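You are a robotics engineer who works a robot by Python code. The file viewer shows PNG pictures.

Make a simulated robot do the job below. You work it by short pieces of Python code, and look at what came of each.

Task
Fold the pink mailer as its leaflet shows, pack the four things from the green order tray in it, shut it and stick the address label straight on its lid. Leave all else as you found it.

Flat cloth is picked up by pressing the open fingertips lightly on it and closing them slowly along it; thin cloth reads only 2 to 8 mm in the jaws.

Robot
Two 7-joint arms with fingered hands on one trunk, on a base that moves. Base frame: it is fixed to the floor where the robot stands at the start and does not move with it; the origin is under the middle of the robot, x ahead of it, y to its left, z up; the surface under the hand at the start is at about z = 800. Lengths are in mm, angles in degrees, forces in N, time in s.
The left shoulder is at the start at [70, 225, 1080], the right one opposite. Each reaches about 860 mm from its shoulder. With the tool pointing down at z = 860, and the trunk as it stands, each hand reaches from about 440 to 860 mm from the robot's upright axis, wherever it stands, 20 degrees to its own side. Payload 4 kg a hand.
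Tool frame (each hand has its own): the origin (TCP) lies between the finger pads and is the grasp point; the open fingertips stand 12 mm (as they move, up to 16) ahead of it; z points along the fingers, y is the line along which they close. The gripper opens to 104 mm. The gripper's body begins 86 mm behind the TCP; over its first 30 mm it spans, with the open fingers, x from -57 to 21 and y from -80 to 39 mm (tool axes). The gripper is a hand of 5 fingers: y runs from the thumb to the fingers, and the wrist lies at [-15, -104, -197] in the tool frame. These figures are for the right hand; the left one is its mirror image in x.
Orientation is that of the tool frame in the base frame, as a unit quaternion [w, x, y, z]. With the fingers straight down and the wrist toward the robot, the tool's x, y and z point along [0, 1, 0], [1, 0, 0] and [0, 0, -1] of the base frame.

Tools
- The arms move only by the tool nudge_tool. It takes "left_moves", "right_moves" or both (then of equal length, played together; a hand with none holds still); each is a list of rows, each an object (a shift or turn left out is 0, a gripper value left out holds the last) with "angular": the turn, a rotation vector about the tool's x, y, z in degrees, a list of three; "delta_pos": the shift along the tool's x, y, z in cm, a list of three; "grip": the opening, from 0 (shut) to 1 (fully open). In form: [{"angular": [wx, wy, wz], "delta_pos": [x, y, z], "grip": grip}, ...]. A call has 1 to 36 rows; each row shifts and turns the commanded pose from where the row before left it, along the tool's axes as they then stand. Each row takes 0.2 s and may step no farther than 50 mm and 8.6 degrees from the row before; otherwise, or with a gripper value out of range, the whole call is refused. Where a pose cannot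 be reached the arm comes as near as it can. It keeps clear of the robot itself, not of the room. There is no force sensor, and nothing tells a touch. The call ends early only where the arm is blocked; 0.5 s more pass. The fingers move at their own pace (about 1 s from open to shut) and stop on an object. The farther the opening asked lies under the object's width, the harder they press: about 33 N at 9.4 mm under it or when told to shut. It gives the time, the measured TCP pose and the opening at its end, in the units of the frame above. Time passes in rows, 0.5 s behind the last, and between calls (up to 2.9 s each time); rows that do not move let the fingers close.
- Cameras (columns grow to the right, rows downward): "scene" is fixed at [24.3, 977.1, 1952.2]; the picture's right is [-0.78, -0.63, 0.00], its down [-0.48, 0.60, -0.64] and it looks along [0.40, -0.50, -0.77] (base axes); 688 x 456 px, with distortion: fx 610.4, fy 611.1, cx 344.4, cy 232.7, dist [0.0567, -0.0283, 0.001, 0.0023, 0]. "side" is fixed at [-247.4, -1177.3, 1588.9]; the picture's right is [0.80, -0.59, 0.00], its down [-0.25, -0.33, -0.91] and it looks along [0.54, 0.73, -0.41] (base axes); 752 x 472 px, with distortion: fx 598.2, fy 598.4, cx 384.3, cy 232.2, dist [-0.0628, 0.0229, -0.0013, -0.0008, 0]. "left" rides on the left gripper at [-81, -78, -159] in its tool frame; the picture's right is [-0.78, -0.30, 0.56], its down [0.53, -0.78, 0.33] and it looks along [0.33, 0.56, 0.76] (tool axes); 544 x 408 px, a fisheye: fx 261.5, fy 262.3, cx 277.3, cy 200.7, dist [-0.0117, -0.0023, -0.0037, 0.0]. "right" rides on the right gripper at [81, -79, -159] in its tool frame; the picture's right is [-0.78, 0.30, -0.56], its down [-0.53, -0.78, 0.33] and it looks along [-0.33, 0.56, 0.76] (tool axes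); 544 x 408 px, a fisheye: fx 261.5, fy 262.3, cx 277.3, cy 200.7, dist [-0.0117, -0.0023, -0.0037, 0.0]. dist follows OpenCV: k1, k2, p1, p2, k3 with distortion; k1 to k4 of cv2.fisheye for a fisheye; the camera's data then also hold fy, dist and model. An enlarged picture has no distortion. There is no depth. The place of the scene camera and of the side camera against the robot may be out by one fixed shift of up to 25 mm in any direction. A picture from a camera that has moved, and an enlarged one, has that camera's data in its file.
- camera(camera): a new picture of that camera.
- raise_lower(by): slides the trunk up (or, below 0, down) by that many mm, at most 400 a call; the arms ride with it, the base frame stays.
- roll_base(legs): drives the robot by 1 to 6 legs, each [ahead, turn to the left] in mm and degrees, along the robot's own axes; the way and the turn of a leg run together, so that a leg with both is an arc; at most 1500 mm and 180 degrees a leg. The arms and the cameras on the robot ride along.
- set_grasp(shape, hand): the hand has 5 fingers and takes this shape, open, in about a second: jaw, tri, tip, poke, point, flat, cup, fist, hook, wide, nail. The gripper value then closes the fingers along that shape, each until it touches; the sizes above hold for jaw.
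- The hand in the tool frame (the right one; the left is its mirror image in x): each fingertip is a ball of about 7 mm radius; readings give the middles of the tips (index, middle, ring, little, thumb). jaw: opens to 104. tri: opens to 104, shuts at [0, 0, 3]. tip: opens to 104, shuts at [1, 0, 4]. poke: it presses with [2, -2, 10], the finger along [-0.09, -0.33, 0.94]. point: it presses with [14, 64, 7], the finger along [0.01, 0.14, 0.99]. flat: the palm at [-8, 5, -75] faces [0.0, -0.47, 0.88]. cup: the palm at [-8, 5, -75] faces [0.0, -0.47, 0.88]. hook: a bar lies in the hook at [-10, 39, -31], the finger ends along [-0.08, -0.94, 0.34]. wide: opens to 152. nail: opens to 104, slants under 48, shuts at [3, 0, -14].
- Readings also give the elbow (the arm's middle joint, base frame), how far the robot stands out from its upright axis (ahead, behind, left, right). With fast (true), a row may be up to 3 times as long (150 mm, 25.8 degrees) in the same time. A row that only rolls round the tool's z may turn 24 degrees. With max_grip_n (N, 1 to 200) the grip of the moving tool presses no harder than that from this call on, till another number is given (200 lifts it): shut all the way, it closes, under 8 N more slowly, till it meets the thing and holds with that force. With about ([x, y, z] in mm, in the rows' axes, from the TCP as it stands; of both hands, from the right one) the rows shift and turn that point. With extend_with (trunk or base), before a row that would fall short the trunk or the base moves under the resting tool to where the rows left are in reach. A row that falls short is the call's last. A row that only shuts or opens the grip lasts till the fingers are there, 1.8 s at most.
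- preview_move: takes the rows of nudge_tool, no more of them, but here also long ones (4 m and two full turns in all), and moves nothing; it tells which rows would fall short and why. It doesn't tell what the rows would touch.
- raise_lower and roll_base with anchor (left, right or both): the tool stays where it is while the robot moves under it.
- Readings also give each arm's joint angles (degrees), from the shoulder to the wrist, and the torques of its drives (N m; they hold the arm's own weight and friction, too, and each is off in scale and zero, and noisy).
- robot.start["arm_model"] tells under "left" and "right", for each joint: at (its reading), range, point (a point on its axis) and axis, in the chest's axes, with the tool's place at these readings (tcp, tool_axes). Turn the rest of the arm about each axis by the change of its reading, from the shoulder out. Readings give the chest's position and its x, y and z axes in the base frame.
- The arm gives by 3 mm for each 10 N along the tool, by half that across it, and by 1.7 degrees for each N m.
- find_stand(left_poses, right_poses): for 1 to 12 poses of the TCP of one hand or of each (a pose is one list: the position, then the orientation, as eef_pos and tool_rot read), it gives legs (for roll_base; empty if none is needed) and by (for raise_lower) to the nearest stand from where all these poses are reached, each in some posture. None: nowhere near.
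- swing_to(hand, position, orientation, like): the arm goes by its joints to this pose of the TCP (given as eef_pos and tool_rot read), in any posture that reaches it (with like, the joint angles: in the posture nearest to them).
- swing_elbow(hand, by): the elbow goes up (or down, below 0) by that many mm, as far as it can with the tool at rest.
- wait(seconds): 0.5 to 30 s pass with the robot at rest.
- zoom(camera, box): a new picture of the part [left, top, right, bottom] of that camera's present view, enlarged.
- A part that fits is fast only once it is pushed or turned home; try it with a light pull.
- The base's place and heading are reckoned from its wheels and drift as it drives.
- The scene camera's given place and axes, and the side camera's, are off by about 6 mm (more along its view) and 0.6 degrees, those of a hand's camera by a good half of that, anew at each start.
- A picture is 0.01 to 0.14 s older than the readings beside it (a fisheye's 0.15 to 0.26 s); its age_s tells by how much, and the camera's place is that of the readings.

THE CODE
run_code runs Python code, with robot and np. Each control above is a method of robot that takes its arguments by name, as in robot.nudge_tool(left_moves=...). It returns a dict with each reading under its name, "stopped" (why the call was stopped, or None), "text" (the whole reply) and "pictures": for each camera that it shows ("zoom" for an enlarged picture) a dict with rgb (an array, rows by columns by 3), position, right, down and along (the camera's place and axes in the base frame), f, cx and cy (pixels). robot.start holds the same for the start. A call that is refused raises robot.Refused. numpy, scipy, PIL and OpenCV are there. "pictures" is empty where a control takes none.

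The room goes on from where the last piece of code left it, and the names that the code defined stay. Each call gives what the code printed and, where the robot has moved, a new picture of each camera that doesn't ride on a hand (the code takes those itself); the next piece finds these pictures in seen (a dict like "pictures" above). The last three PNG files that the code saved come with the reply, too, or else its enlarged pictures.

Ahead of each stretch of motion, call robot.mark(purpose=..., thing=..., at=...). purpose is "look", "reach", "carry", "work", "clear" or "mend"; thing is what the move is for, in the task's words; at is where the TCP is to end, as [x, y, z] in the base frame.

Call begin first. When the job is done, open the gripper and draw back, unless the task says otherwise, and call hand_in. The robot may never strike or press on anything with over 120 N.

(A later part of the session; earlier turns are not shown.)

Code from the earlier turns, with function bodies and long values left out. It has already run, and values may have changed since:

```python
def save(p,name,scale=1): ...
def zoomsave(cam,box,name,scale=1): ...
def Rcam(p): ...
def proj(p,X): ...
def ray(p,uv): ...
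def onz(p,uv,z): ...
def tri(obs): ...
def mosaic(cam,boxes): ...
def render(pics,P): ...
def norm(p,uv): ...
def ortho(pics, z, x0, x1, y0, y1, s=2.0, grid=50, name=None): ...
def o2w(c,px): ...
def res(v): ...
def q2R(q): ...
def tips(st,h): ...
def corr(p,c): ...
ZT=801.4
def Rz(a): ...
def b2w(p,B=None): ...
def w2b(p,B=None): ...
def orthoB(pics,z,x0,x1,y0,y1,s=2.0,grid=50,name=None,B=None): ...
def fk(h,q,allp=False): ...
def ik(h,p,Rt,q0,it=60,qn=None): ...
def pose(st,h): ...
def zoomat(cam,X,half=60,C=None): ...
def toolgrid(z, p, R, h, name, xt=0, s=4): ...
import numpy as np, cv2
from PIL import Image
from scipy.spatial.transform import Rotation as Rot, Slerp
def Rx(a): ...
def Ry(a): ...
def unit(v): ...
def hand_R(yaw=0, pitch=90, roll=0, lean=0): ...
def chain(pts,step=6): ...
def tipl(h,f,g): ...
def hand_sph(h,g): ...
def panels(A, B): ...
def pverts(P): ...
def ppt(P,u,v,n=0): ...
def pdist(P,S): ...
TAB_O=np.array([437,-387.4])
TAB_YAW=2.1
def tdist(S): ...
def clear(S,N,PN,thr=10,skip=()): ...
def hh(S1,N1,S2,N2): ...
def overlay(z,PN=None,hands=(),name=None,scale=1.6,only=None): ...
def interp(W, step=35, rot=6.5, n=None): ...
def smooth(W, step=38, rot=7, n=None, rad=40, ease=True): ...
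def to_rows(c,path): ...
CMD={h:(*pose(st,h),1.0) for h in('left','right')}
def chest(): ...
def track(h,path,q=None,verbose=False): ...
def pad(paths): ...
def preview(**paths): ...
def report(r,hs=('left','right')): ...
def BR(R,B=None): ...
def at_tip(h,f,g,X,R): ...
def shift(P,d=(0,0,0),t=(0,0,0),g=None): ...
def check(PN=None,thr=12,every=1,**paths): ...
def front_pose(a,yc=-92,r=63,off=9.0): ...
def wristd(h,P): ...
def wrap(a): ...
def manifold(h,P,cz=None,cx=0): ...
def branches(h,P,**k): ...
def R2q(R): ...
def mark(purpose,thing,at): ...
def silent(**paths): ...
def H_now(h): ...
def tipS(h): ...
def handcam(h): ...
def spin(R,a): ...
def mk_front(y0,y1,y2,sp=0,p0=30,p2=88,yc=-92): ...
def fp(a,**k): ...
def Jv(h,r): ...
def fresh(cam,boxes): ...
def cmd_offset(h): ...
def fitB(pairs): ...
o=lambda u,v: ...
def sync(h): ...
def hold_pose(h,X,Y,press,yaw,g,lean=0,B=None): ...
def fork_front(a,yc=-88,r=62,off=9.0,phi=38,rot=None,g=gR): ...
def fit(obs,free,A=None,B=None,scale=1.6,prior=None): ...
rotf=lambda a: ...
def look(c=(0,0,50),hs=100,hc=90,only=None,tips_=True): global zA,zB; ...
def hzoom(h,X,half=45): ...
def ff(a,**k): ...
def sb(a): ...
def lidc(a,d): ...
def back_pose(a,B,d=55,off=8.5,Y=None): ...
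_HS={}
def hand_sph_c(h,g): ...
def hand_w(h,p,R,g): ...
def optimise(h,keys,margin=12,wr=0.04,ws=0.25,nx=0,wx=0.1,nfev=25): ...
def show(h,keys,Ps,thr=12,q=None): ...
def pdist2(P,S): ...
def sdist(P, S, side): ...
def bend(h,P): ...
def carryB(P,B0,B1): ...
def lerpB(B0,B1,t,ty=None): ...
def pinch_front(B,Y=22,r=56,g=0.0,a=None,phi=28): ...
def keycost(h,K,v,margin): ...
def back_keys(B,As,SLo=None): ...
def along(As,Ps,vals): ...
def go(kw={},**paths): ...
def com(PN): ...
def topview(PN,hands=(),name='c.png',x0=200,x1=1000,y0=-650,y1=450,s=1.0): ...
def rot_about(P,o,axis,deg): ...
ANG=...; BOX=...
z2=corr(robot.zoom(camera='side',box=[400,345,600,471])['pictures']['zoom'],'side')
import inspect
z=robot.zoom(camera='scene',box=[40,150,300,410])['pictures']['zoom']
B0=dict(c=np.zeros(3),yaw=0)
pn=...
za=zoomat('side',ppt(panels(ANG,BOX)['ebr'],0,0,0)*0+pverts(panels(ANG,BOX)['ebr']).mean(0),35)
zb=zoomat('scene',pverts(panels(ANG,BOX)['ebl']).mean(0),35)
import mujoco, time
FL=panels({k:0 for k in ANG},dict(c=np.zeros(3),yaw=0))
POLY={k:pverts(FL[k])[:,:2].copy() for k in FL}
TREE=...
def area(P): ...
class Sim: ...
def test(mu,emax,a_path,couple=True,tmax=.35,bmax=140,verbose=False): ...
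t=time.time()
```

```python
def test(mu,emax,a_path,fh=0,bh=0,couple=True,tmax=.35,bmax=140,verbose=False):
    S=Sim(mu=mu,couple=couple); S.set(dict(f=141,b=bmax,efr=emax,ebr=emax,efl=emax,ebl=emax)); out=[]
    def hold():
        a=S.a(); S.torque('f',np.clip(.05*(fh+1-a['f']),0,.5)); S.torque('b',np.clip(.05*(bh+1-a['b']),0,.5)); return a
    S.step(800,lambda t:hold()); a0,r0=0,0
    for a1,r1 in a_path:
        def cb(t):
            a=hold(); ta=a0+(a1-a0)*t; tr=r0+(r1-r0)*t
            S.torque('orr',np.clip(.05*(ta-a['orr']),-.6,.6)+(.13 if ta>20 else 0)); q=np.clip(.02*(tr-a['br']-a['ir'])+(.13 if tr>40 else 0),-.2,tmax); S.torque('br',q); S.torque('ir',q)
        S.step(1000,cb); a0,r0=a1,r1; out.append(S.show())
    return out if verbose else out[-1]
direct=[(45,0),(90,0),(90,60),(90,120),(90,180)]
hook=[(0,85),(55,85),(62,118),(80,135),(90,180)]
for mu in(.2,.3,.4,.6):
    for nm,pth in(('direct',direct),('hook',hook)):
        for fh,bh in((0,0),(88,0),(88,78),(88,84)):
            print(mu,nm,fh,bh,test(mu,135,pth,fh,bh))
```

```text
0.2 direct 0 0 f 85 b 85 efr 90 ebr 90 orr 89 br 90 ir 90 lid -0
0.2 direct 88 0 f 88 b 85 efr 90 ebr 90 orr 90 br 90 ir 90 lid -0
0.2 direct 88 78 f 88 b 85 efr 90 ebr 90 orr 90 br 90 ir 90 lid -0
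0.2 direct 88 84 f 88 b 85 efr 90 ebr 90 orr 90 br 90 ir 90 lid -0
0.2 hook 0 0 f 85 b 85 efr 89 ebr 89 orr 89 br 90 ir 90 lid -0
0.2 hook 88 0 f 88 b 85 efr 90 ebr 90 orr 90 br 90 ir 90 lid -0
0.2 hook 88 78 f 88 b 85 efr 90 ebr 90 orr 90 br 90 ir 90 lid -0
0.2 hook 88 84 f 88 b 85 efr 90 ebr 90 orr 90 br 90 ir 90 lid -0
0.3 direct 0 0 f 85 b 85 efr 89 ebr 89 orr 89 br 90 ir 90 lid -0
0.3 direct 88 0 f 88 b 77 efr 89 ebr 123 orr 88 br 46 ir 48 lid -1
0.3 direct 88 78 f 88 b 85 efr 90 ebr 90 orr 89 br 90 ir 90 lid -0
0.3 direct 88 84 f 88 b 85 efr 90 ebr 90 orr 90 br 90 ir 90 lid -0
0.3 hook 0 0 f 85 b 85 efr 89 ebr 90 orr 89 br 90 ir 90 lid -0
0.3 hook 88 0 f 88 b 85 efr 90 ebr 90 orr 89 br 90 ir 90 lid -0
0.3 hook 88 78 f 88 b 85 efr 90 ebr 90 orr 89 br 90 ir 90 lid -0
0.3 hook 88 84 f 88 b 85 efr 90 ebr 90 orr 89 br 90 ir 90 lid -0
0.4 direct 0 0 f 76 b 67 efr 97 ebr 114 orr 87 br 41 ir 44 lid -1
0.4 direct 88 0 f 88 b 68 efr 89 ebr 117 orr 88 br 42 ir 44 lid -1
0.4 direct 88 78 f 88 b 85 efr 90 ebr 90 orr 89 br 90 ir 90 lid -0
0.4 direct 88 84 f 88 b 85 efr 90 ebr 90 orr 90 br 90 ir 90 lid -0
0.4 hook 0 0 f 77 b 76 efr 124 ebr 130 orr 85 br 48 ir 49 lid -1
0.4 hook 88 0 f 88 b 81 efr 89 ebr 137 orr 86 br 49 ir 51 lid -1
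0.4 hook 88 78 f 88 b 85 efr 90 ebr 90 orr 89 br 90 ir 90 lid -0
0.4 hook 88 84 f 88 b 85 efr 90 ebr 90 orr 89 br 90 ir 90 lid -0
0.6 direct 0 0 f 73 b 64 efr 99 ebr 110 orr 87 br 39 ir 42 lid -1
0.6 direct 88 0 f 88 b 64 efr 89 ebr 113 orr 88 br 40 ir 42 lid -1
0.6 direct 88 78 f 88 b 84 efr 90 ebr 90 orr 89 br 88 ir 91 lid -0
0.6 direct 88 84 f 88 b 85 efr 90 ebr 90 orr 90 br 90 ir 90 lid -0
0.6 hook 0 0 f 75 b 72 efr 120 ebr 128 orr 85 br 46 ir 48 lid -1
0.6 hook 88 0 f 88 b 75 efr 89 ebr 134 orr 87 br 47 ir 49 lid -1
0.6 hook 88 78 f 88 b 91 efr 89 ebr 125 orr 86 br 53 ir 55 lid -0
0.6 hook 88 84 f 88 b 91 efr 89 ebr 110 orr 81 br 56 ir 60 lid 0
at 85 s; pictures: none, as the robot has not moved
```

```python
for g in(1,0.):
    S,N=hand_sph_c('right',g); print(g,len(S))
    for n in dict.fromkeys(N): print(' ',n,np.round(S[np.array(N)==n]).astype(int).tolist()[:14])
za=zoomat('side',[1050,-360,780],60); zb=zoomat('scene',[1050,-300,800],60); zc=zoomat('side',[1060,-550,50],110)
save(za,'a.png',1.6); save(zb,'b.png',1.6); save(zc,'c.png',1.6)
```

```text
1 113
  th [[0, -27, -92, 13], [0, -29, -86, 14], [0, -30, -79, 16], [0, -32, -73, 17], [0, -36, -66, 15], [0, -40, -60, 14], [0, -44, -53, 12], [0, -46, -46, 11], [0, -48, -40, 11], [0, -49, -33, 10], [0, -51, -27, 10], [0, -53, -20, 9], [0, -55, -13, 8]]
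  thT [[0, -58, -5, 8], [0, -60, 2, 8]]
  ix [[10, 29, -78, 9], [10, 32, -72, 9], [9, 34, -66, 9], [9, 37, -60, 9], [9, 39, -54, 9], [9, 42, -48, 9], [8, 44, -42, 9], [8, 47, -36, 9], [8, 49, -29, 9], [7, 52, -21, 8], [7, 54, -14, 8]]
  ixT [[6, 56, -5, 8], [6, 58, 4, 7]]
  md [[-10, 33, -82, 9], [-10, 37, -77, 9], [-10, 41, -72, 9], [-10, 45, -67, 9], [-10, 48, -63, 9], [-10, 52, -58, 9], [-10, 56, -53, 9], [-10, 60, -48, 9], [-10, 60, -41, 9], [-10, 61, -34, 8], [-11, 62, -27, 8], [-11, 62, -20, 8], [-11, 61, -14, 8], [-11, 60, -8, 8]]
  mdT [[-11, 60, -2, 7], [-11, 59, 4, 7]]
  rg [[-29, 28, -82, 9], [-29, 32, -77, 9], [-29, 36, -72, 9], [-29, 40, -67, 9], [-29, 43, -63, 9], [-29, 47, -58, 9], [-29, 51, -53, 9], [-29, 55, -48, 9], [-29, 56, -41, 9], [-28, 58, -34, 8], [-28, 59, -28, 8], [-28, 60, -21, 8], [-28, 60, -14, 8]]
  rgT [[-28, 60, -7, 7], [-28, 60, 0, 7]]
  lt [[-46, 20, -82, 9], [-46, 25, -77, 9], [-46, 30, -72, 9], [-45, 34, -68, 9], [-45, 39, -63, 9], [-45, 44, -58, 9], [-45, 47, -51, 9], [-44, 49, -44, 8], [-44, 52, -37, 8], [-44, 54, -31, 8]]
  ltT [[-43, 55, -25, 7], [-43, 57, -19, 7]]
  palm [[-35, -52, -122, 16], [-37, -43, -117, 16], [-39, -34, -112, 15], [-41, -24, -108, 14], [-43, -15, -103, 14], [-43, -4, -98, 14], [-43, 7, -92, 13], [-43, 18, -87, 13], [-23, -52, -122, 16], [-24, -43, -117, 16], [-25, -34, -112, 15], [-25, -24, -108, 14], [-26, -15, -103, 14], [-26, -4, -98, 14]]
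  wrist [[-15, -66, -145, 32], [-15, -82, -167, 37], [-15, -93, -182, 38], [-15, -104, -197, 39]]
  cam [[20, -85, -165, 10], [32, -84, -165, 10], [45, -84, -165, 10], [58, -83, -165, 10], [70, -82, -165, 10], [85, -85, -168, 23]]
0.0 116
  th [[0, -27, -92, 13], [0, -27, -85, 14], [0, -27, -79, 16], [0, -27, -72, 17], [0, -27, -65, 15], [0, -28, -57, 14], [0, -28, -50, 12], [0, -26, -43, 11], [0, -25, -37, 11], [0, -23, -30, 10], [0, -22, -24, 10], [0, -20, -17, 9], [0, -16, -10, 8]]
  thT [[0, -12, -4, 8], [0, -8, 3, 8]]
  ix [[10, 29, -78, 9], [10, 29, -71, 9], [9, 30, -65, 9], [9, 30, -58, 9], [9, 30, -52, 9], [9, 30, -45, 9], [8, 31, -39, 9], [8, 31, -32, 9], [8, 28, -26, 9], [8, 25, -21, 8], [7, 22, -16, 8], [7, 19, -10, 8], [7, 15, -5, 8]]
  ixT [[6, 11, -1, 7], [6, 7, 4, 7]]
  md [[-10, 33, -82, 9], [-10, 34, -76, 9], [-10, 36, -70, 9], [-10, 37, -64, 9], [-10, 38, -58, 9], [-10, 39, -52, 9], [-10, 41, -46, 9], [-10, 42, -40, 9], [-10, 39, -35, 9], [-10, 35, -30, 9], [-11, 32, -24, 8], [-11, 28, -19, 8], [-11, 25, -14, 8], [-11, 20, -10, 8]]
  mdT [[-11, 12, 0, 7], [-11, 7, 4, 7]]
  rg [[-29, 28, -82, 9], [-29, 29, -76, 9], [-29, 31, -70, 9], [-29, 32, -64, 9], [-29, 34, -59, 9], [-29, 35, -53, 9], [-29, 37, -47, 9], [-29, 38, -41, 9], [-29, 34, -35, 9], [-28, 31, -28, 8], [-28, 28, -22, 8], [-28, 24, -16, 8], [-28, 19, -11, 8]]
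  rgT [[-27, 13, -5, 7], [-27, 8, 0, 7]]
  lt [[-46, 20, -82, 9], [-46, 22, -75, 9], [-46, 24, -69, 9], [-45, 26, -62, 9], [-45, 28, -56, 9], [-45, 30, -49, 9], [-44, 27, -42, 9], [-44, 25, -34, 8], [-43, 22, -27, 8], [-43, 18, -22, 8]]
  ltT [[-42, 14, -17, 7], [-42, 10, -12, 7]]
  palm [[-35, -52, -122, 16], [-37, -43, -117, 16], [-39, -34, -112, 15], [-41, -24, -108, 14], [-43, -15, -103, 14], [-43, -4, -98, 14], [-43, 7, -92, 13], [-43, 18, -87, 13], [-23, -52, -122, 16], [-24, -43, -117, 16], [-25, -34, -112, 15], [-25, -24, -108, 14], [-26, -15, -103, 14], [-26, -4, -98, 14]]
  wrist [[-15, -66, -145, 32], [-15, -82, -167, 37], [-15, -93, -182, 38], [-15, -104, -197, 39]]
  cam [[20, -85, -165, 10], [32, -84, -165, 10], [45, -84, -165, 10], [58, -83, -165, 10], [70, -82, -165, 10], [85, -85, -168, 23]]
at 85 s; pictures: a.png, b.png, c.png
```

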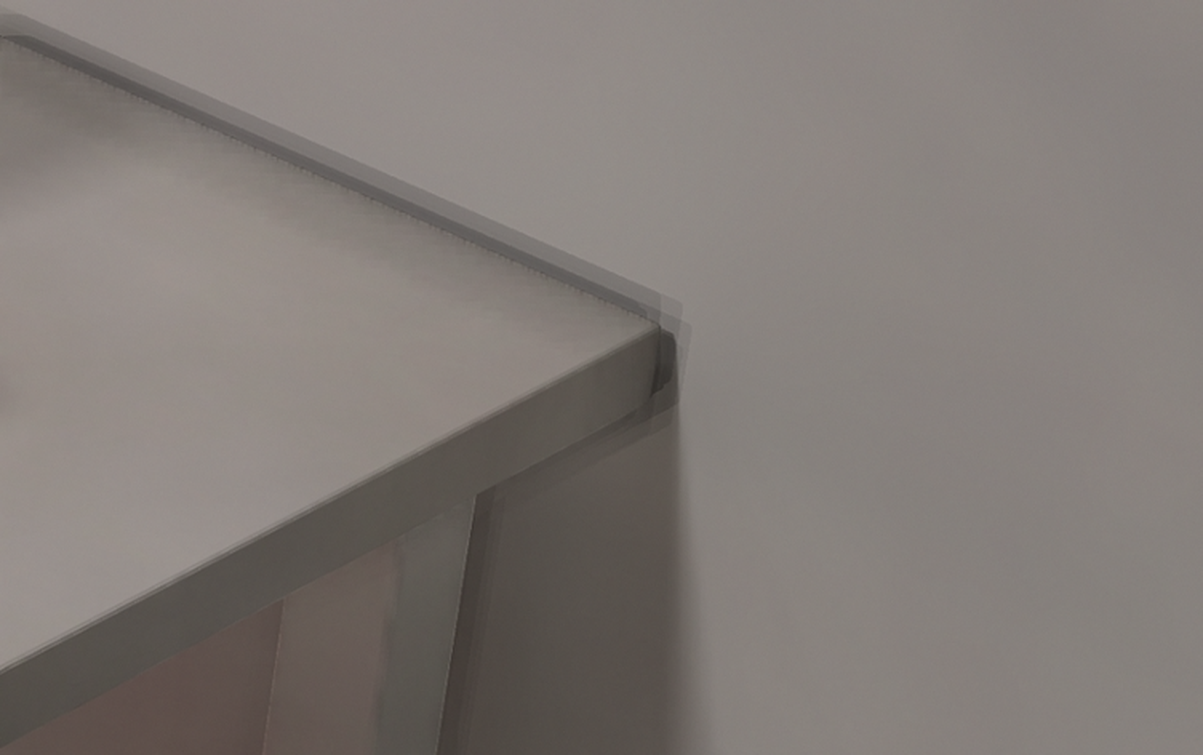

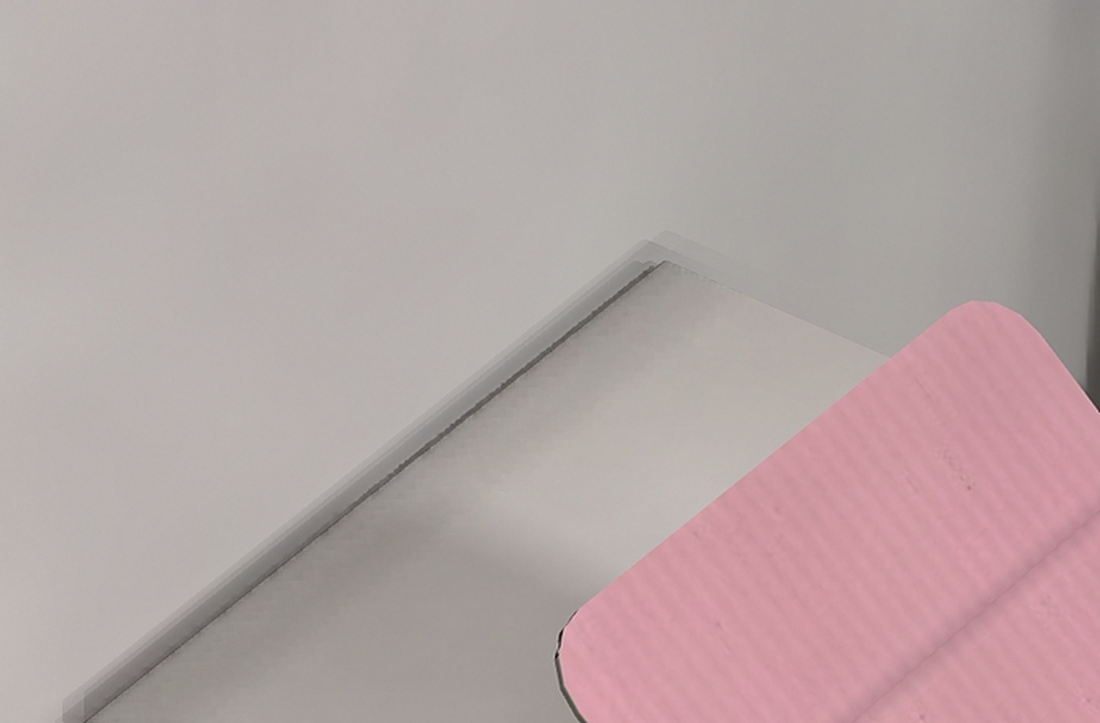

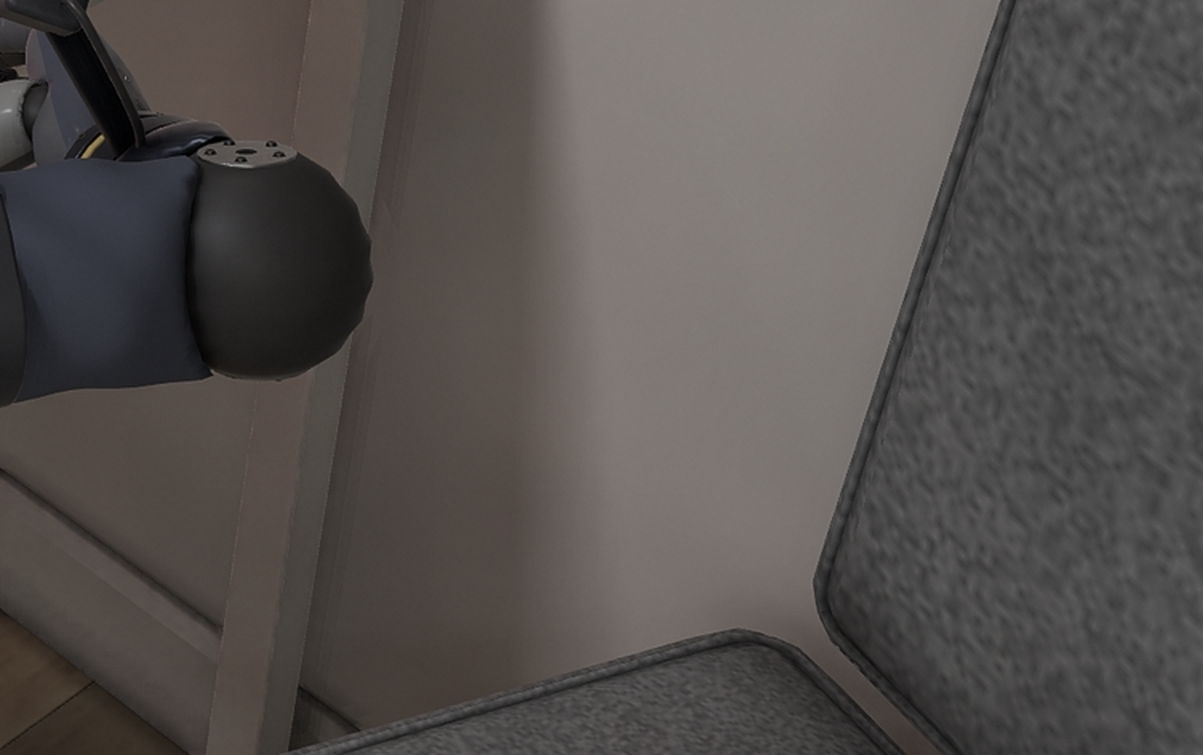

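```python
U=lambda px,s=1.6:((np.array(px,float)+.5)/s-.5)
print('corner side',onz(za,U((660,327)),ZT),'scene',onz(zb,U((666,261)),ZT), tri([(za,U((660,327))),(zb,U((666,261)))]))
print('back edge',onz(za,U((30,50)),ZT),onz(zb,U((95,718)),ZT))
print('right edge',onz(za,U((0,670)),ZT),onz(zb,U((885,357)),ZT))
print('baseboard floor',onz(zc,U((0,607)),0),onz(zc,U((208,752)),0),onz(z2,U((318,405)),0),onz(z2,U((770,755)),0))
zd=zoomat('side',[1030,100,40],60); save(zd,'a.png',1.6)
ze=zoomat('scene',[1090,-1300,40],70); save(ze,'b.png',1.6)
s=robot.camera(camera='side')['pictures']['side']; save(s,'c.png',2)
```

```text
corner side [1055.17 -372.01  801.4 ] scene [1056.72 -370.86  801.4 ] (array([1056.83, -371.2 ,  800.79]), array([0.3, 0.3]))
back edge [1049.03 -152.45  801.4 ] [1045.75  -56.89  801.4 ]
right edge [ 772.06 -381.28  801.4 ] [ 962.34 -373.27  801.4 ]
baseboard floor [1042.03  -93.87    0.  ] [1057.77 -263.36    0.  ] [1034.48  134.81   -0.  ] [1046.06 -244.82   -0.  ]
at 85 s; pictures: a.png, b.png, c.png
```

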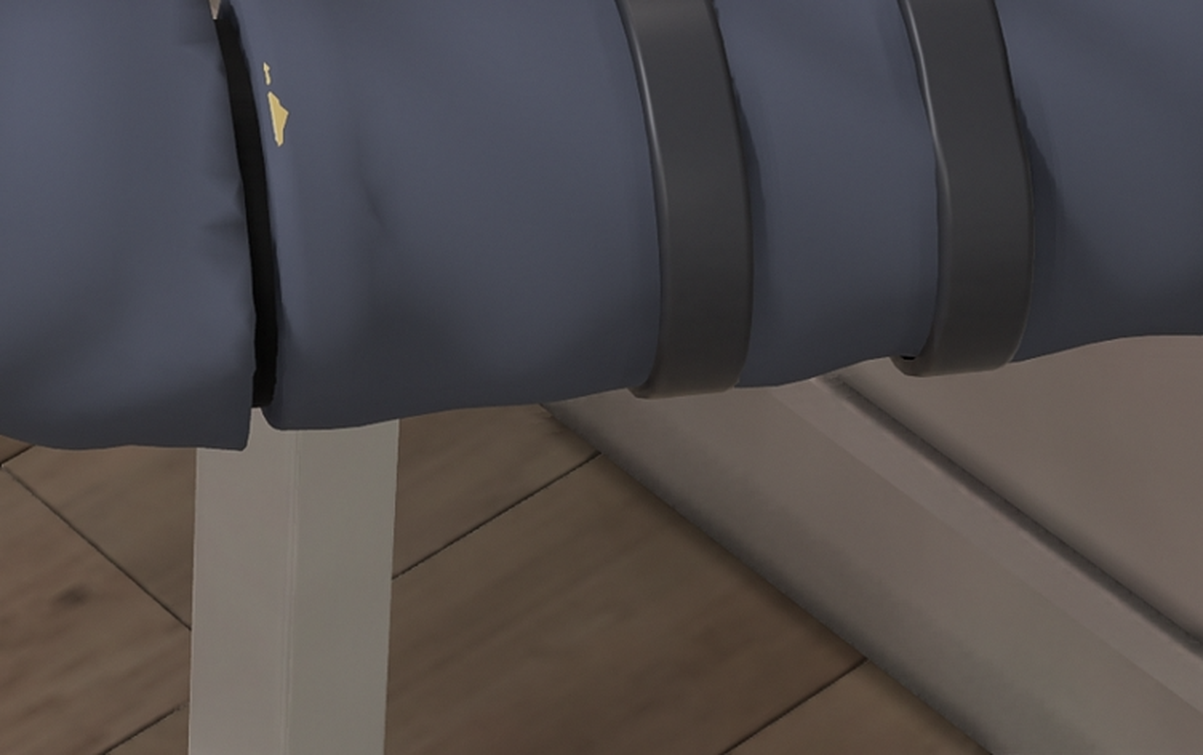

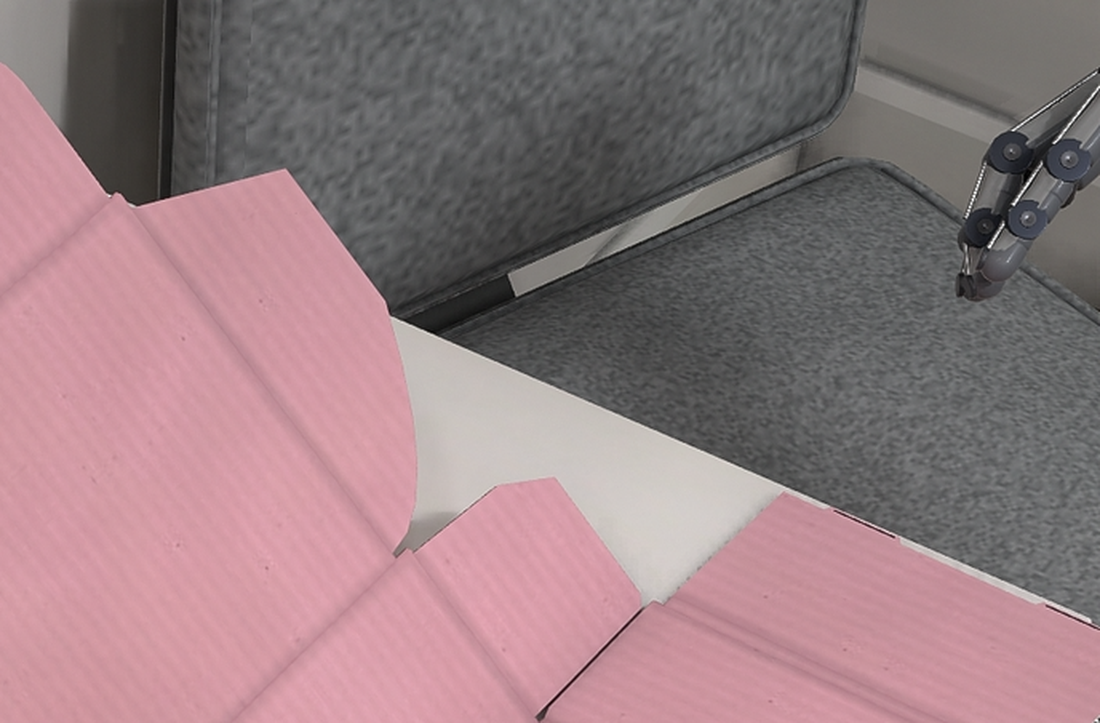

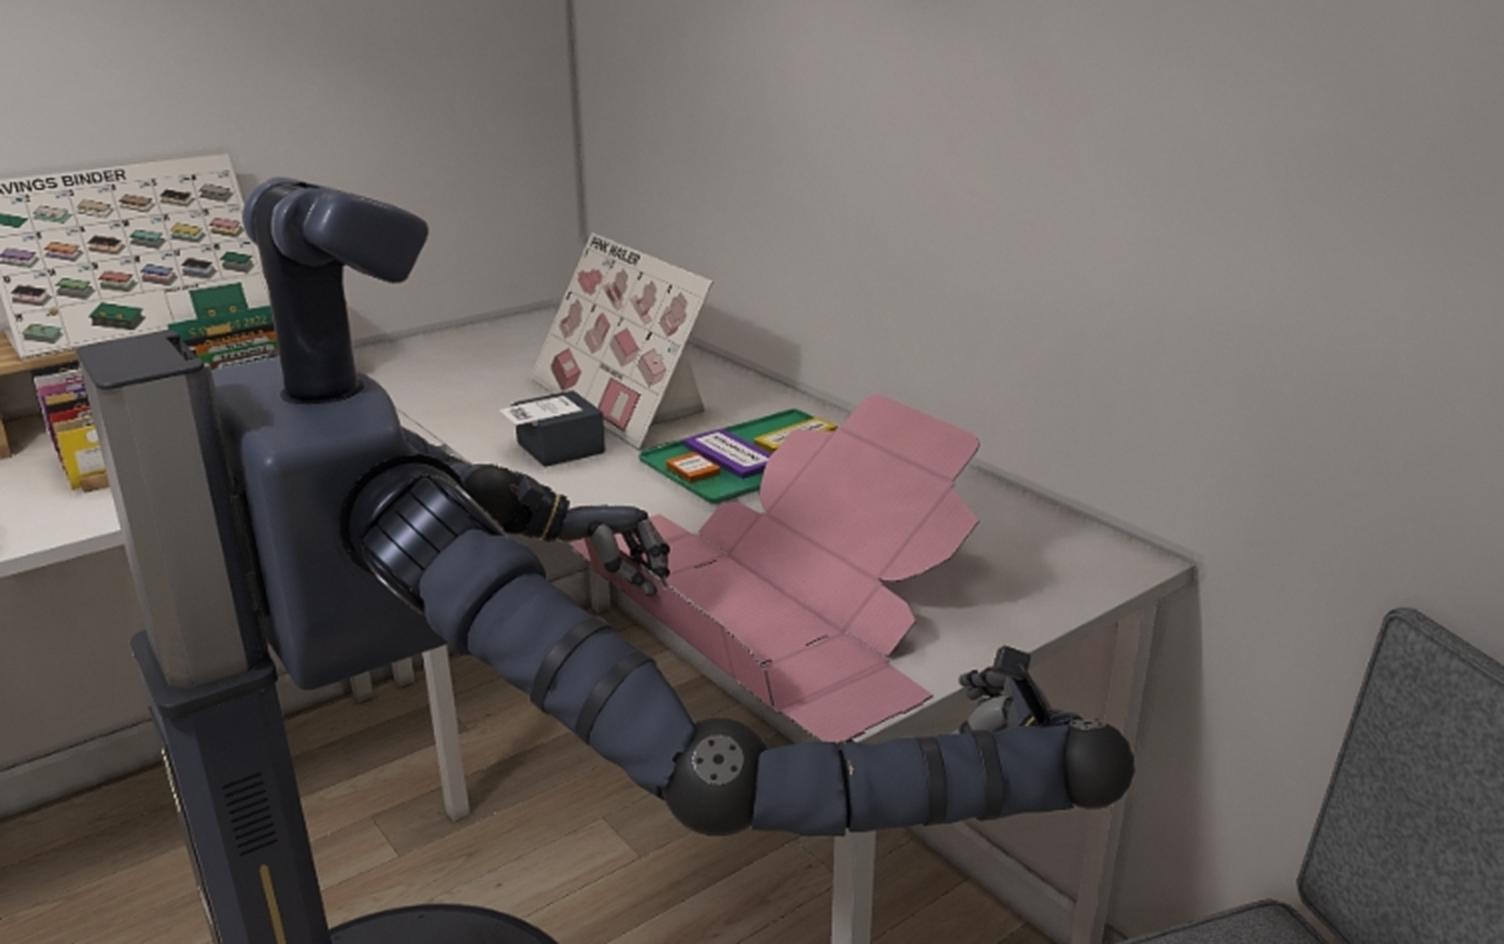

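```python
A=onz(zd,U((545,405)),0);Bq=onz(zd,U((985,755)),0); print(A,Bq)
def onplane(p,uv,o,n):
    r=ray(p,uv); r=np.array(r[1] if isinstance(r,tuple) else r).reshape(-1)[:3]; c=np.array(p['position']); return c+r*((o-c)@n)/(r@n)
n=Rz(2.1)@[1,0,0]
T1=onplane(zd,U((775,392)),A,n); T2=onplane(zd,U((1203,715)),Bq,n); print(T1,T2)
h=(T1[2]+T2[2])/2
for px in((835,378),(1203,652)):
    X=onz(zd,U(px),h); print(X,'gap behind table',(X-[1056.8,-371.2,0])@n)
print((A-[1056.8,-371.2,0])@n,(Bq-[1056.8,-371.2,0])@n)
# room corner edge, both cameras
zf=zoomat('side',[1010,1250,900],50); save(zf,'a.png',1.6)
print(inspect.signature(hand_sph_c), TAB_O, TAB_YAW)
```

```text
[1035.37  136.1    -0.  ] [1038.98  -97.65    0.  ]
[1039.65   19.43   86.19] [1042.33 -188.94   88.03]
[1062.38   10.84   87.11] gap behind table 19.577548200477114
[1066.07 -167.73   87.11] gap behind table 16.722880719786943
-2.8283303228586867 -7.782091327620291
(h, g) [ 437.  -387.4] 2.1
at 85 s; pictures: a.png
```

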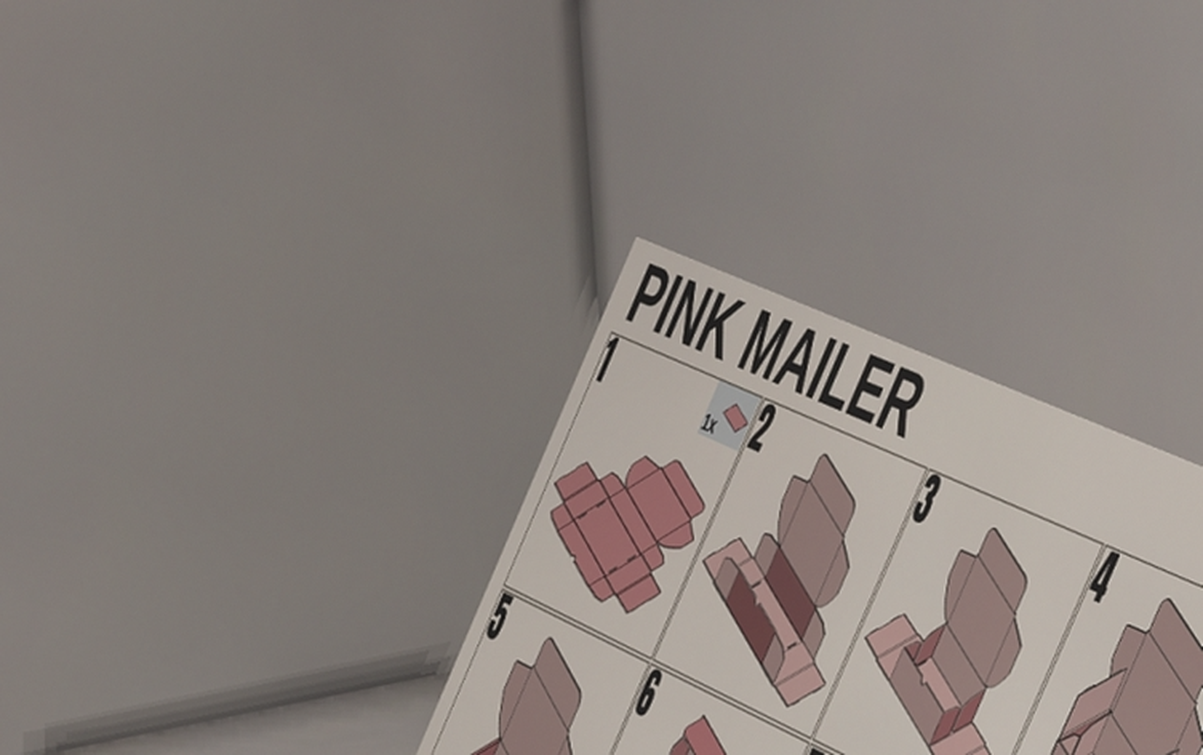

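```python
FING=['th','ix','md','rg','lt']
def chain(h,g,n=7):
    S,N=hand_sph_c(h,g); N=np.array(N); out={}
    for f in FING:
        C=S[(N==f)|(N==f+'T')]; s=np.r_[0,np.cumsum(np.linalg.norm(np.diff(C[:,:3],axis=0),axis=1))]
        t=np.array([0,.2,.42,.58,.72,.87,1])*s[-1]; out[f]=np.c_[[np.interp(t,s,C[:,k]) for k in range(4)]].T
    return out
GG=np.linspace(0,1,11); CH={h:{f:np.array([chain(h,g)[f] for g in GG]) for f in FING} for h in('left','right')}
def chg(h,f,g):
    x=np.clip(g,0,1)*10; i=min(int(x),9); return CH[h][f][i]*(1-(x-i))+CH[h][f][i+1]*(x-i)
def z2q(v):
    v=v/np.linalg.norm(v,axis=-1,keepdims=True); q=np.c_[1+v[:,2],-v[:,1],v[:,0],np.zeros(len(v))]; return q/np.linalg.norm(q,axis=1,keepdims=True)
def table_xml(mut=.5,muw=.6):
    c=np.r_[TAB_O,0]+Rz(2.1)@[310,750,0]; w=np.r_[TAB_O,0]+Rz(2.1)@[620+WGAP+50,750,0]
    return '<geom name="table" type="box" pos="%f %f %f" size=".31 .75 .0125" euler="0 0 2.1" priority="1" friction="%f" contype="5"/><geom name="wall" type="box" pos="%f %f 1" size=".05 2 1" euler="0 0 2.1" priority="1" friction="%f" contype="5"/>'%(c[0]/1e3,c[1]/1e3,(ZT-12.5)/1e3,mut,w[0]/1e3,w[1]/1e3,muw)
WGAP=18
class HSim(Sim):
    def __init__(s,P0,B,mu=.5,muf=.6,mut=.5,muw=.6,couple=True,T=2.5,err=None,items=''):
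        s.hs=list(P0); hx=''; s.err=err or {}
        for h in s.hs:
            S,N=hand_sph_c(h,1.); ga='priority="2" friction="%f" contype="2" conaffinity="5" mass="0" condim="4"'%muf
            ga=ga.replace('friction="%f"'%muf,'friction="%f .002"'%muf)
            hx+='<body name="H%s" gravcomp="1"><freejoint name="H%s"/><inertial pos="0 0 0" mass="1" diaginertia=".01 .01 .01"/>'%(h,h)
            hx+=''.join('<geom name="%s.%s.%d" type="sphere" pos="%f %f %f" size="%f" %s/>'%(h[0].upper(),n,i,*(q[:3]/1e3),q[3]/1e3,ga) for i,(q,n) in enumerate(zip(S,N)) if n in('palm','wrist','cam'))
            for f in FING:
                hx+='<body gravcomp="1"><joint name="%s%s" type="slide" axis="0 %d 0" damping="60"/><inertial pos="0 0 0" mass=".05" diaginertia="1e-5 1e-5 1e-5"/>'%(h,f,-1 if f=='th' else 1)+''.join('<geom name="%s.%s.%d" type="capsule" pos="0 0 -.05" euler="1 1 1" size=".02 .03" %s/>'%(h[0].upper(),f,i,ga) for i in range(6))+'</body>'
            hx+='</body>'
        Sim.__init__(s,mu=mu,muf=muf,mut=mut,T=T,free=True,couple=couple,nb=0,B=B,extra=table_xml(mut,muw)+hx+items)
        s.T=T; s.m.opt.disableflags|=mujoco.mjtDisableBit.mjDSBL_MIDPHASE; s.cmd=dict(P0); s.gc={h:P0[h][2] for h in s.hs}; s.gmax={h:33. for h in s.hs}
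        s.H={}
        for h in s.hs:
            j=s.m.joint('H'+h); H=dict(b=s.m.body('H'+h).id,q=j.qposadr[0],v=j.dofadr[0],fq=np.array([s.m.joint(h+f).qposadr[0] for f in FING]),fv=np.array([s.m.joint(h+f).dofadr[0] for f in FING]),g={f:np.array([s.m.geom('%s.%s.%d'%(h[0].upper(),f,i)).id for i in range(6)]) for f in FING}); s.H[h]=H
            s.d.qpos[H['q']:H['q']+3]=(P0[h][0]+s.err.get(h,0))/1e3; s.d.qpos[H['q']+3:H['q']+7]=R2q(P0[h][1]); s.d.qpos[H['fq']]=max(P0[h][2],.03)*.052
        s.shape(); s.peak={}; s.touch={}
    def shape(s):
        for h,H in s.H.items():
            for f,x in zip(FING,s.d.qpos[H['fq']]):
                g=np.clip(x/.052,0,1); C=chg(h,f,g)/1e3; P=C[:,:3]-[0,(-1 if f=='th' else 1)*g*.052,0]; d=np.diff(P,axis=0); ids=H['g'][f]
                s.m.geom_pos[ids]=(P[1:]+P[:-1])/2; s.m.geom_quat[ids]=z2q(d); s.m.geom_size[ids,0]=np.r_[(C[1:-1,3]+C[:-2,3])/2,.0071]; s.m.geom_size[ids,1]=np.linalg.norm(d,axis=1)/2
    def run(s,dur=.2,**paths):
        paths=pad(paths) if paths else {}; n=len(next(iter(paths.values()))) if paths else 1; N=int(dur/.004); d=s.d; q4=np.zeros(4); e3=np.zeros(3)
        for i in range(n):
            A=dict(s.cmd); Bn={h:(paths[h][i] if h in paths else A[h]) for h in s.hs}; rv={h:Rot.from_matrix(Bn[h][1]@A[h][1].T).as_rotvec() for h in s.hs}; qa={h:np.array(R2q(A[h][1]),float) for h in s.hs}
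            for k in range(N):
                t=(k+1)/N; s.crease()
                if k%3==0: s.shape()
                for h,H in s.H.items():
                    p=(A[h][0]+(Bn[h][0]-A[h][0])*t+s.err.get(h,0))/1e3; qt=qa[h].copy(); wl=A[h][1].T@rv[h]; mujoco.mju_quatIntegrate(qt,wl,t)
                    R=d.xmat[H['b']].reshape(3,3); x=d.qpos[H['q']:H['q']+3]; v=d.qvel[H['v']:H['v']+3]; w=d.qvel[H['v']+3:H['v']+6]
                    F=R@(np.array([4000,4000,1700])*(R.T@(p-x)))+90*((Bn[h][0]-A[h][0])/1e3/dur-v)
                    mujoco.mju_subQuat(e3,qt,d.qpos[H['q']+3:H['q']+7]); Tq=R@(34*e3+.9*(wl/dur-w))
                    d.xfrc_applied[H['b']]=np.r_[F,Tq]; s.peak[h]=max(s.peak.get(h,0),np.linalg.norm(F))
                    gt=A[h][2]+(Bn[h][2]-A[h][2])*t; gt=-.09 if gt<1e-3 else gt; s.gc[h]+=np.clip(gt-s.gc[h],-.004,.004)
                    e=s.gc[h]*.052-d.qpos[H['fq']]; w5=np.array([1,.4,.35,.25,.1]); d.qfrc_applied[H['fv']]=np.clip(7000*w5*e,-s.gmax[h]*w5,40*w5)+60*np.clip(gt-s.gc[h],-.004,.004)/.004*.052*(abs(e)<.001)
                mujoco.mj_step(s.m,d,4)
                if k%10==0: s.contacts(True)
            s.cmd=Bn
        return s
    def contacts(s,acc=False,hand=True):
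        out={}; f=np.zeros(6)
        for i,c in enumerate(s.d.contact[:s.d.ncon]):
            a,b=s.m.geom(c.geom1).name,s.m.geom(c.geom2).name
            if hand!=('.' in a+b): continue
            if '.' in b: a,b=b,a
            mujoco.mj_contactForce(s.m,s.d,i,f); key=(a.rsplit('.',1)[0]+('T' if a.endswith('.5') else '') if '.' in a else a)+'>'+b; out[key]=out.get(key,0)+f[0]
        if acc:
            for k,v in out.items(): s.touch[k]=max(s.touch.get(k,0),v)
        return {k:round(float(v),1) for k,v in out.items() if v>.05}
    def box(s):
        b=s.m.body('base').id; R=s.d.xmat[b].reshape(3,3); e=Rot.from_matrix(R).as_euler('ZYX',degrees=True); return dict(c=s.d.xpos[b]*1e3-[0,0,s.T/2],yaw=e[0],tilt=e[1:])
    def line(s,ks='f b efr ebr orr br ir lid'):
        b=s.box(); t={k:round(float(v),1) for k,v in s.touch.items() if v>.1}; s.touch={}
        return '%s | B %s y%.1f t%s | %s'%(s.show(ks.split()),(b['c']-[0,0,ZT]).round().astype(int),b['yaw'],b['tilt'].round().astype(int),' '.join('%s %.1f'%kv for kv in t.items()))
    def draw(s,az=0,el=30,c=None,sc=1.3,W=460,Hh=420):
        c=s.box()['c']+[0,0,90] if c is None else np.array(c,float); v=Rz(az)@np.array([np.cos(np.radians(el)),0,-np.sin(np.radians(el))]); r=unit(np.cross(v,[0,0,1])); u=np.cross(r,v)
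        P=lambda X:np.c_[W/2+(X-c)@r*sc,Hh/2-(X-c)@u*sc,(X-c)@v]; im=np.full((Hh,W,3),255,np.uint8); zb=np.full((Hh,W),1e9); yy,xx=np.mgrid[:Hh,:W]
        for k in POLY:
            b=s.m.body(k).id; R=s.d.xmat[b].reshape(3,3); Q=P(np.c_[POLY[k],np.zeros(len(POLY[k]))]@R.T+s.d.xpos[b]*1e3); mk=np.zeros((Hh,W),np.uint8); pts=Q[:,:2].round().astype(np.int32); cv2.fillPoly(mk,[pts],1); cv2.polylines(mk,[pts],True,2,1)
            co=np.linalg.lstsq(np.c_[Q[:,:2],np.ones(len(Q))],Q[:,2],rcond=1e-6)[0]; z=np.clip(co[0]*xx+co[1]*yy+co[2],Q[:,2].min(),Q[:,2].max()); m=(mk>0)&(z<zb); zb[m]=z[m]
            col=np.array([240,160,185] if k[0] not in 'ew' else [170,200,240])*(.6+.4*abs(R[:,2]@unit(v+[0,.3,-.5]))); im[m]=col; im[m&(mk==2)]=(70,20,40)
        for h,H in s.H.items():
            R=s.d.xmat[H['b']].reshape(3,3); S,N=hand_w(h,s.d.xpos[H['b']]*1e3,R,float(np.clip(s.d.qpos[H['fq'][:3]].mean()/.052,0,1)))
            for q,rad in zip(P(S[:,:3]),S[:,3]):
                x0,x1,y0,y1=[int(np.clip(a,0,l)) for a,l in((q[0]-rad*sc,W),(q[0]+rad*sc+1,W),(q[1]-rad*sc,Hh),(q[1]+rad*sc+1,Hh))]; dd=rad**2-((xx[y0:y1,x0:x1]-q[0])**2+(yy[y0:y1,x0:x1]-q[1])**2)/sc**2; z=q[2]-np.sqrt(np.maximum(dd,0)); m=(dd>0)&(z<zb[y0:y1,x0:x1]); zb[y0:y1,x0:x1][m]=z[m]
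                im[y0:y1,x0:x1][m]=(np.sqrt(np.maximum(dd,0))/rad*.6+.3)[m][:,None]*([140,200,150] if h=='left' else [230,190,110])
        return im
def sheet(ims,name,cols=4):
    ims=list(ims); ims+= [ims[0]*0+255]*((-len(ims))%cols); Image.fromarray(np.vstack([np.hstack(ims[i:i+cols]) for i in range(0,len(ims),cols)])).save(name)
t=time.time(); S=HSim(dict(CMD),BOX); S.set(dict(f=141,b=112),dict(f=76.3,b=40,lid=-2)); S.run(1.0); print(S.line(),time.time()-t)
sheet([S.draw(0,30,sc=.7),S.draw(90,5,sc=.7),S.draw(0,89,sc=.7)],'a.png',3)
```

```text
Traceback (most recent call last):
  File "code83", line 8, in <module>
    GG=np.linspace(0,1,11); CH={h:{f:np.array([chain(h,g)[f] for g in GG]) for f in FING} for h in('left','right')}
                                               ~~~~~^^^^^
  File "code83", line 3, in chain
    S,N=hand_sph_c(h,g); N=np.array(N); out={}
        ~~~~~~~~~~^^^^^
  File "code43", line 5, in hand_sph_c
    if k not in _HS: _HS[k]=hand_sph(h,g)
                            ~~~~~~~~^^^^^
TypeError: chain() missing 1 required positional argument: 'g'
at 85 s; pictures: none, as the robot has not moved
```

```python
import dis
fchain=chain
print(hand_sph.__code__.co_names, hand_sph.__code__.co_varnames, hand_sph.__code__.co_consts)
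ins=list(dis.get_instructions(hand_sph))
for i,x in enumerate(ins):
    if x.argval=='chain': print([ (y.opname,y.argval) for y in ins[max(0,i-6):i+22]],'\n')
print(len(_HS), sorted(_HS.keys())[:200])
```

```text
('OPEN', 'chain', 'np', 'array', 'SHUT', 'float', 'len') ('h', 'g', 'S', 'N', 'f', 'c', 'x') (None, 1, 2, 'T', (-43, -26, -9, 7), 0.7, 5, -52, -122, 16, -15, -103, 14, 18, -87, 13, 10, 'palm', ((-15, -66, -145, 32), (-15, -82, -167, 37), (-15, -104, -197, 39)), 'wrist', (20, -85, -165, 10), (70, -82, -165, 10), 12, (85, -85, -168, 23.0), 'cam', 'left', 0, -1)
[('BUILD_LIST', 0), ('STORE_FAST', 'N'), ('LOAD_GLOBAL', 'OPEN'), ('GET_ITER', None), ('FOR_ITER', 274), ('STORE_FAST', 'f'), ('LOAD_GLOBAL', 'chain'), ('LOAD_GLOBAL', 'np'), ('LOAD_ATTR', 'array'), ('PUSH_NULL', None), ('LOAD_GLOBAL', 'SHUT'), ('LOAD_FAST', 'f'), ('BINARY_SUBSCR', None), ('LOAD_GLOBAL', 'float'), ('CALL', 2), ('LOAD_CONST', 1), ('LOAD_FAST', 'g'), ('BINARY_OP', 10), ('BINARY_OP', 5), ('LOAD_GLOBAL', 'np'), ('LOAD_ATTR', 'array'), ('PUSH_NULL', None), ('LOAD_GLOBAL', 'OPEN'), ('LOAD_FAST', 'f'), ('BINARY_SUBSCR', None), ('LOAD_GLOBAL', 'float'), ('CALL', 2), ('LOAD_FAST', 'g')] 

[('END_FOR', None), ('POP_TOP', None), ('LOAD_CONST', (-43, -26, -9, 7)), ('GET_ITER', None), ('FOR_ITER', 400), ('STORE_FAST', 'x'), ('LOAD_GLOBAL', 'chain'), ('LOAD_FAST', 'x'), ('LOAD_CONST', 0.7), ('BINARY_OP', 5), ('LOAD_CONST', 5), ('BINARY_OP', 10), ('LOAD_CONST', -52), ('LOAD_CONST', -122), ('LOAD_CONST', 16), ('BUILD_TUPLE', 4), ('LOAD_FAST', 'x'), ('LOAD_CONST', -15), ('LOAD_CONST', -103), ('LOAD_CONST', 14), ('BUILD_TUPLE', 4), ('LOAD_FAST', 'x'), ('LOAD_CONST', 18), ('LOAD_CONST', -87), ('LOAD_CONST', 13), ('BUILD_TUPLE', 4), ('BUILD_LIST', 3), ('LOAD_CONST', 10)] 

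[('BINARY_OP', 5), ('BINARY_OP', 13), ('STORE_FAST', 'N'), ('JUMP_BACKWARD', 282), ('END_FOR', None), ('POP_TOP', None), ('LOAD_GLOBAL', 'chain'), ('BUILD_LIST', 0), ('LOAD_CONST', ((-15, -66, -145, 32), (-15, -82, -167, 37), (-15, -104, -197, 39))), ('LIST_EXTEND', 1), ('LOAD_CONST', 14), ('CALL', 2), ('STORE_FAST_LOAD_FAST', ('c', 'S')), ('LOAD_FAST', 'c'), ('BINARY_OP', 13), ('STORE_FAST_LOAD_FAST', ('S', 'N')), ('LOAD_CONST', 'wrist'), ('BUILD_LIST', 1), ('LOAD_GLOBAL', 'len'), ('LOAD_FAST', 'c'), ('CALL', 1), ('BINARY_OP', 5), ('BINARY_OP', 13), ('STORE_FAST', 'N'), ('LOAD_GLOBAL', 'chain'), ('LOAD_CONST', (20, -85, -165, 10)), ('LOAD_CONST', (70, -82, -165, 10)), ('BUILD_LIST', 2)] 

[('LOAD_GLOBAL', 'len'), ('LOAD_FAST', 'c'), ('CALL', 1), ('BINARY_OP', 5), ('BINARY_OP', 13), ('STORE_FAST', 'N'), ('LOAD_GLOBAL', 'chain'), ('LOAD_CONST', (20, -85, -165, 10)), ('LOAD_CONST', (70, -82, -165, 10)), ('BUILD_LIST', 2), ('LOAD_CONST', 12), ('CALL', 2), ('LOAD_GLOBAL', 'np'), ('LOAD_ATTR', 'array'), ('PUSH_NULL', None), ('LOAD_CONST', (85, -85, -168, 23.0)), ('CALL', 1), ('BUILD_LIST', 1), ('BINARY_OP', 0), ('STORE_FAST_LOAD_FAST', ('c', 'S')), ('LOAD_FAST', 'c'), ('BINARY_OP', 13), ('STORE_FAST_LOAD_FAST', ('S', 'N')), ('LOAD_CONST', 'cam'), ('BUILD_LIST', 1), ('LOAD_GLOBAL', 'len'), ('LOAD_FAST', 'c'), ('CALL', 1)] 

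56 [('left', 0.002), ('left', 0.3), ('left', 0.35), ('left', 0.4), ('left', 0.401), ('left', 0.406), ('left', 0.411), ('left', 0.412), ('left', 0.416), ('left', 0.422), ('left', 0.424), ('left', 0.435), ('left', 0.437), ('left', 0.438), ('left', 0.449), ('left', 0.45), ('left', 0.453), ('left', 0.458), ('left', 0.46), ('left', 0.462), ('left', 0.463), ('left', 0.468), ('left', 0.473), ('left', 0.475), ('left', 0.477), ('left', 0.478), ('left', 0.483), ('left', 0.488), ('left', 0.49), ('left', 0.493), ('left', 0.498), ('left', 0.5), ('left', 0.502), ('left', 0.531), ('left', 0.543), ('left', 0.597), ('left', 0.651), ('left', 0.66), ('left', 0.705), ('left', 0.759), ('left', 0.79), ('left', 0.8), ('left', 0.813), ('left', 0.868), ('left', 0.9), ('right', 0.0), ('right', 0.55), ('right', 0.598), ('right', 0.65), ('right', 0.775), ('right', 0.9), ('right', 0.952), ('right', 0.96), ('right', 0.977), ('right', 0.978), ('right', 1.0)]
at 85 s; pictures: none, as the robot has not moved
```

```python
def chain(pts,step=8):
    pts=np.array(pts,float); out=[]
    for a,b in zip(pts[:-1],pts[1:]):
        n=max(1,int(np.ceil(np.linalg.norm(b[:3]-a[:3])/step))); out+=[a+(b-a)*i/n for i in range(n)]
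    return out+[pts[-1]]
ref=_HS[('right',1.0)]
for st in (7,8,9,10):
    chain.__defaults__=(st,); a=hand_sph('right',1.0); print(st,len(a[0]),len(ref[0]), np.abs(a[0]-ref[0]).max() if len(a[0])==len(ref[0]) else '')
import types
used={}
def names_of(co):
    o={i.argval for i in dis.get_instructions(co) if i.opname=='LOAD_GLOBAL'}
    for c in co.co_consts:
        if isinstance(c,types.CodeType): o|=names_of(c)
    return o
for k,v in list(globals().items()):
    if isinstance(v,types.FunctionType) and v.__globals__ is globals():
        for nm in names_of(v.__code__): used.setdefault(nm,[]).append(k)
print({k:v for k,v in used.items() if len(k)<=3 and k in globals() and not isinstance(globals()[k],(types.FunctionType,types.ModuleType))})
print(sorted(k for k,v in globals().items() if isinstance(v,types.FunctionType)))
```

```text
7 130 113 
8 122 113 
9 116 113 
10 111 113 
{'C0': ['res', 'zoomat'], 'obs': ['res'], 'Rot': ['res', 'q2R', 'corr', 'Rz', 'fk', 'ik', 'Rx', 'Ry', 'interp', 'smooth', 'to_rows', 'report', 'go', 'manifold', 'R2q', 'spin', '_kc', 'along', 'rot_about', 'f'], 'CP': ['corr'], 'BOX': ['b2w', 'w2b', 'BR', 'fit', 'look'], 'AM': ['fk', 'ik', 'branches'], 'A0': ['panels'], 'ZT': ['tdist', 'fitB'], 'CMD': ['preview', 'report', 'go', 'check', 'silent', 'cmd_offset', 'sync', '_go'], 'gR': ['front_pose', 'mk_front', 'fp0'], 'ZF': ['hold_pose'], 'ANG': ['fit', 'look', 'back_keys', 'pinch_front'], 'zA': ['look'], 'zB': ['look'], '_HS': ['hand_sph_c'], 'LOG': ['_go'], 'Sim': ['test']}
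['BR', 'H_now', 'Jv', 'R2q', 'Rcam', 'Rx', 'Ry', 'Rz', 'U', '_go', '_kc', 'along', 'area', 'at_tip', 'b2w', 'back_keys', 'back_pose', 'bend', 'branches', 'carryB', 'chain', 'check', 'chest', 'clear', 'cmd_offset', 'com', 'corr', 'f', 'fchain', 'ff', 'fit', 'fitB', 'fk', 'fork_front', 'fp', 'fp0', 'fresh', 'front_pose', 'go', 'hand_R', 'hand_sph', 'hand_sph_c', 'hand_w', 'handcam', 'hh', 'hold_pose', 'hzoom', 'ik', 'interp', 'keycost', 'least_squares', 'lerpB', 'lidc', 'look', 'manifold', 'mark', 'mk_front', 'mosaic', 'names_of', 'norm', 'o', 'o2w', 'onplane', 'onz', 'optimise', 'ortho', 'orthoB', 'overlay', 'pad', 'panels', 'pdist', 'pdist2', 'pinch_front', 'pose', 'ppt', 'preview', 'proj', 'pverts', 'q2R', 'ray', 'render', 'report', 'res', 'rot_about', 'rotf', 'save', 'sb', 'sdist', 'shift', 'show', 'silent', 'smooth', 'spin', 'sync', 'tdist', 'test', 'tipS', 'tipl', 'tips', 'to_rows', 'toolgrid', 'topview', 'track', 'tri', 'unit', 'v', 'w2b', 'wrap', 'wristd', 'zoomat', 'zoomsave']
at 85 s; pictures: none, as the robot has not moved
```

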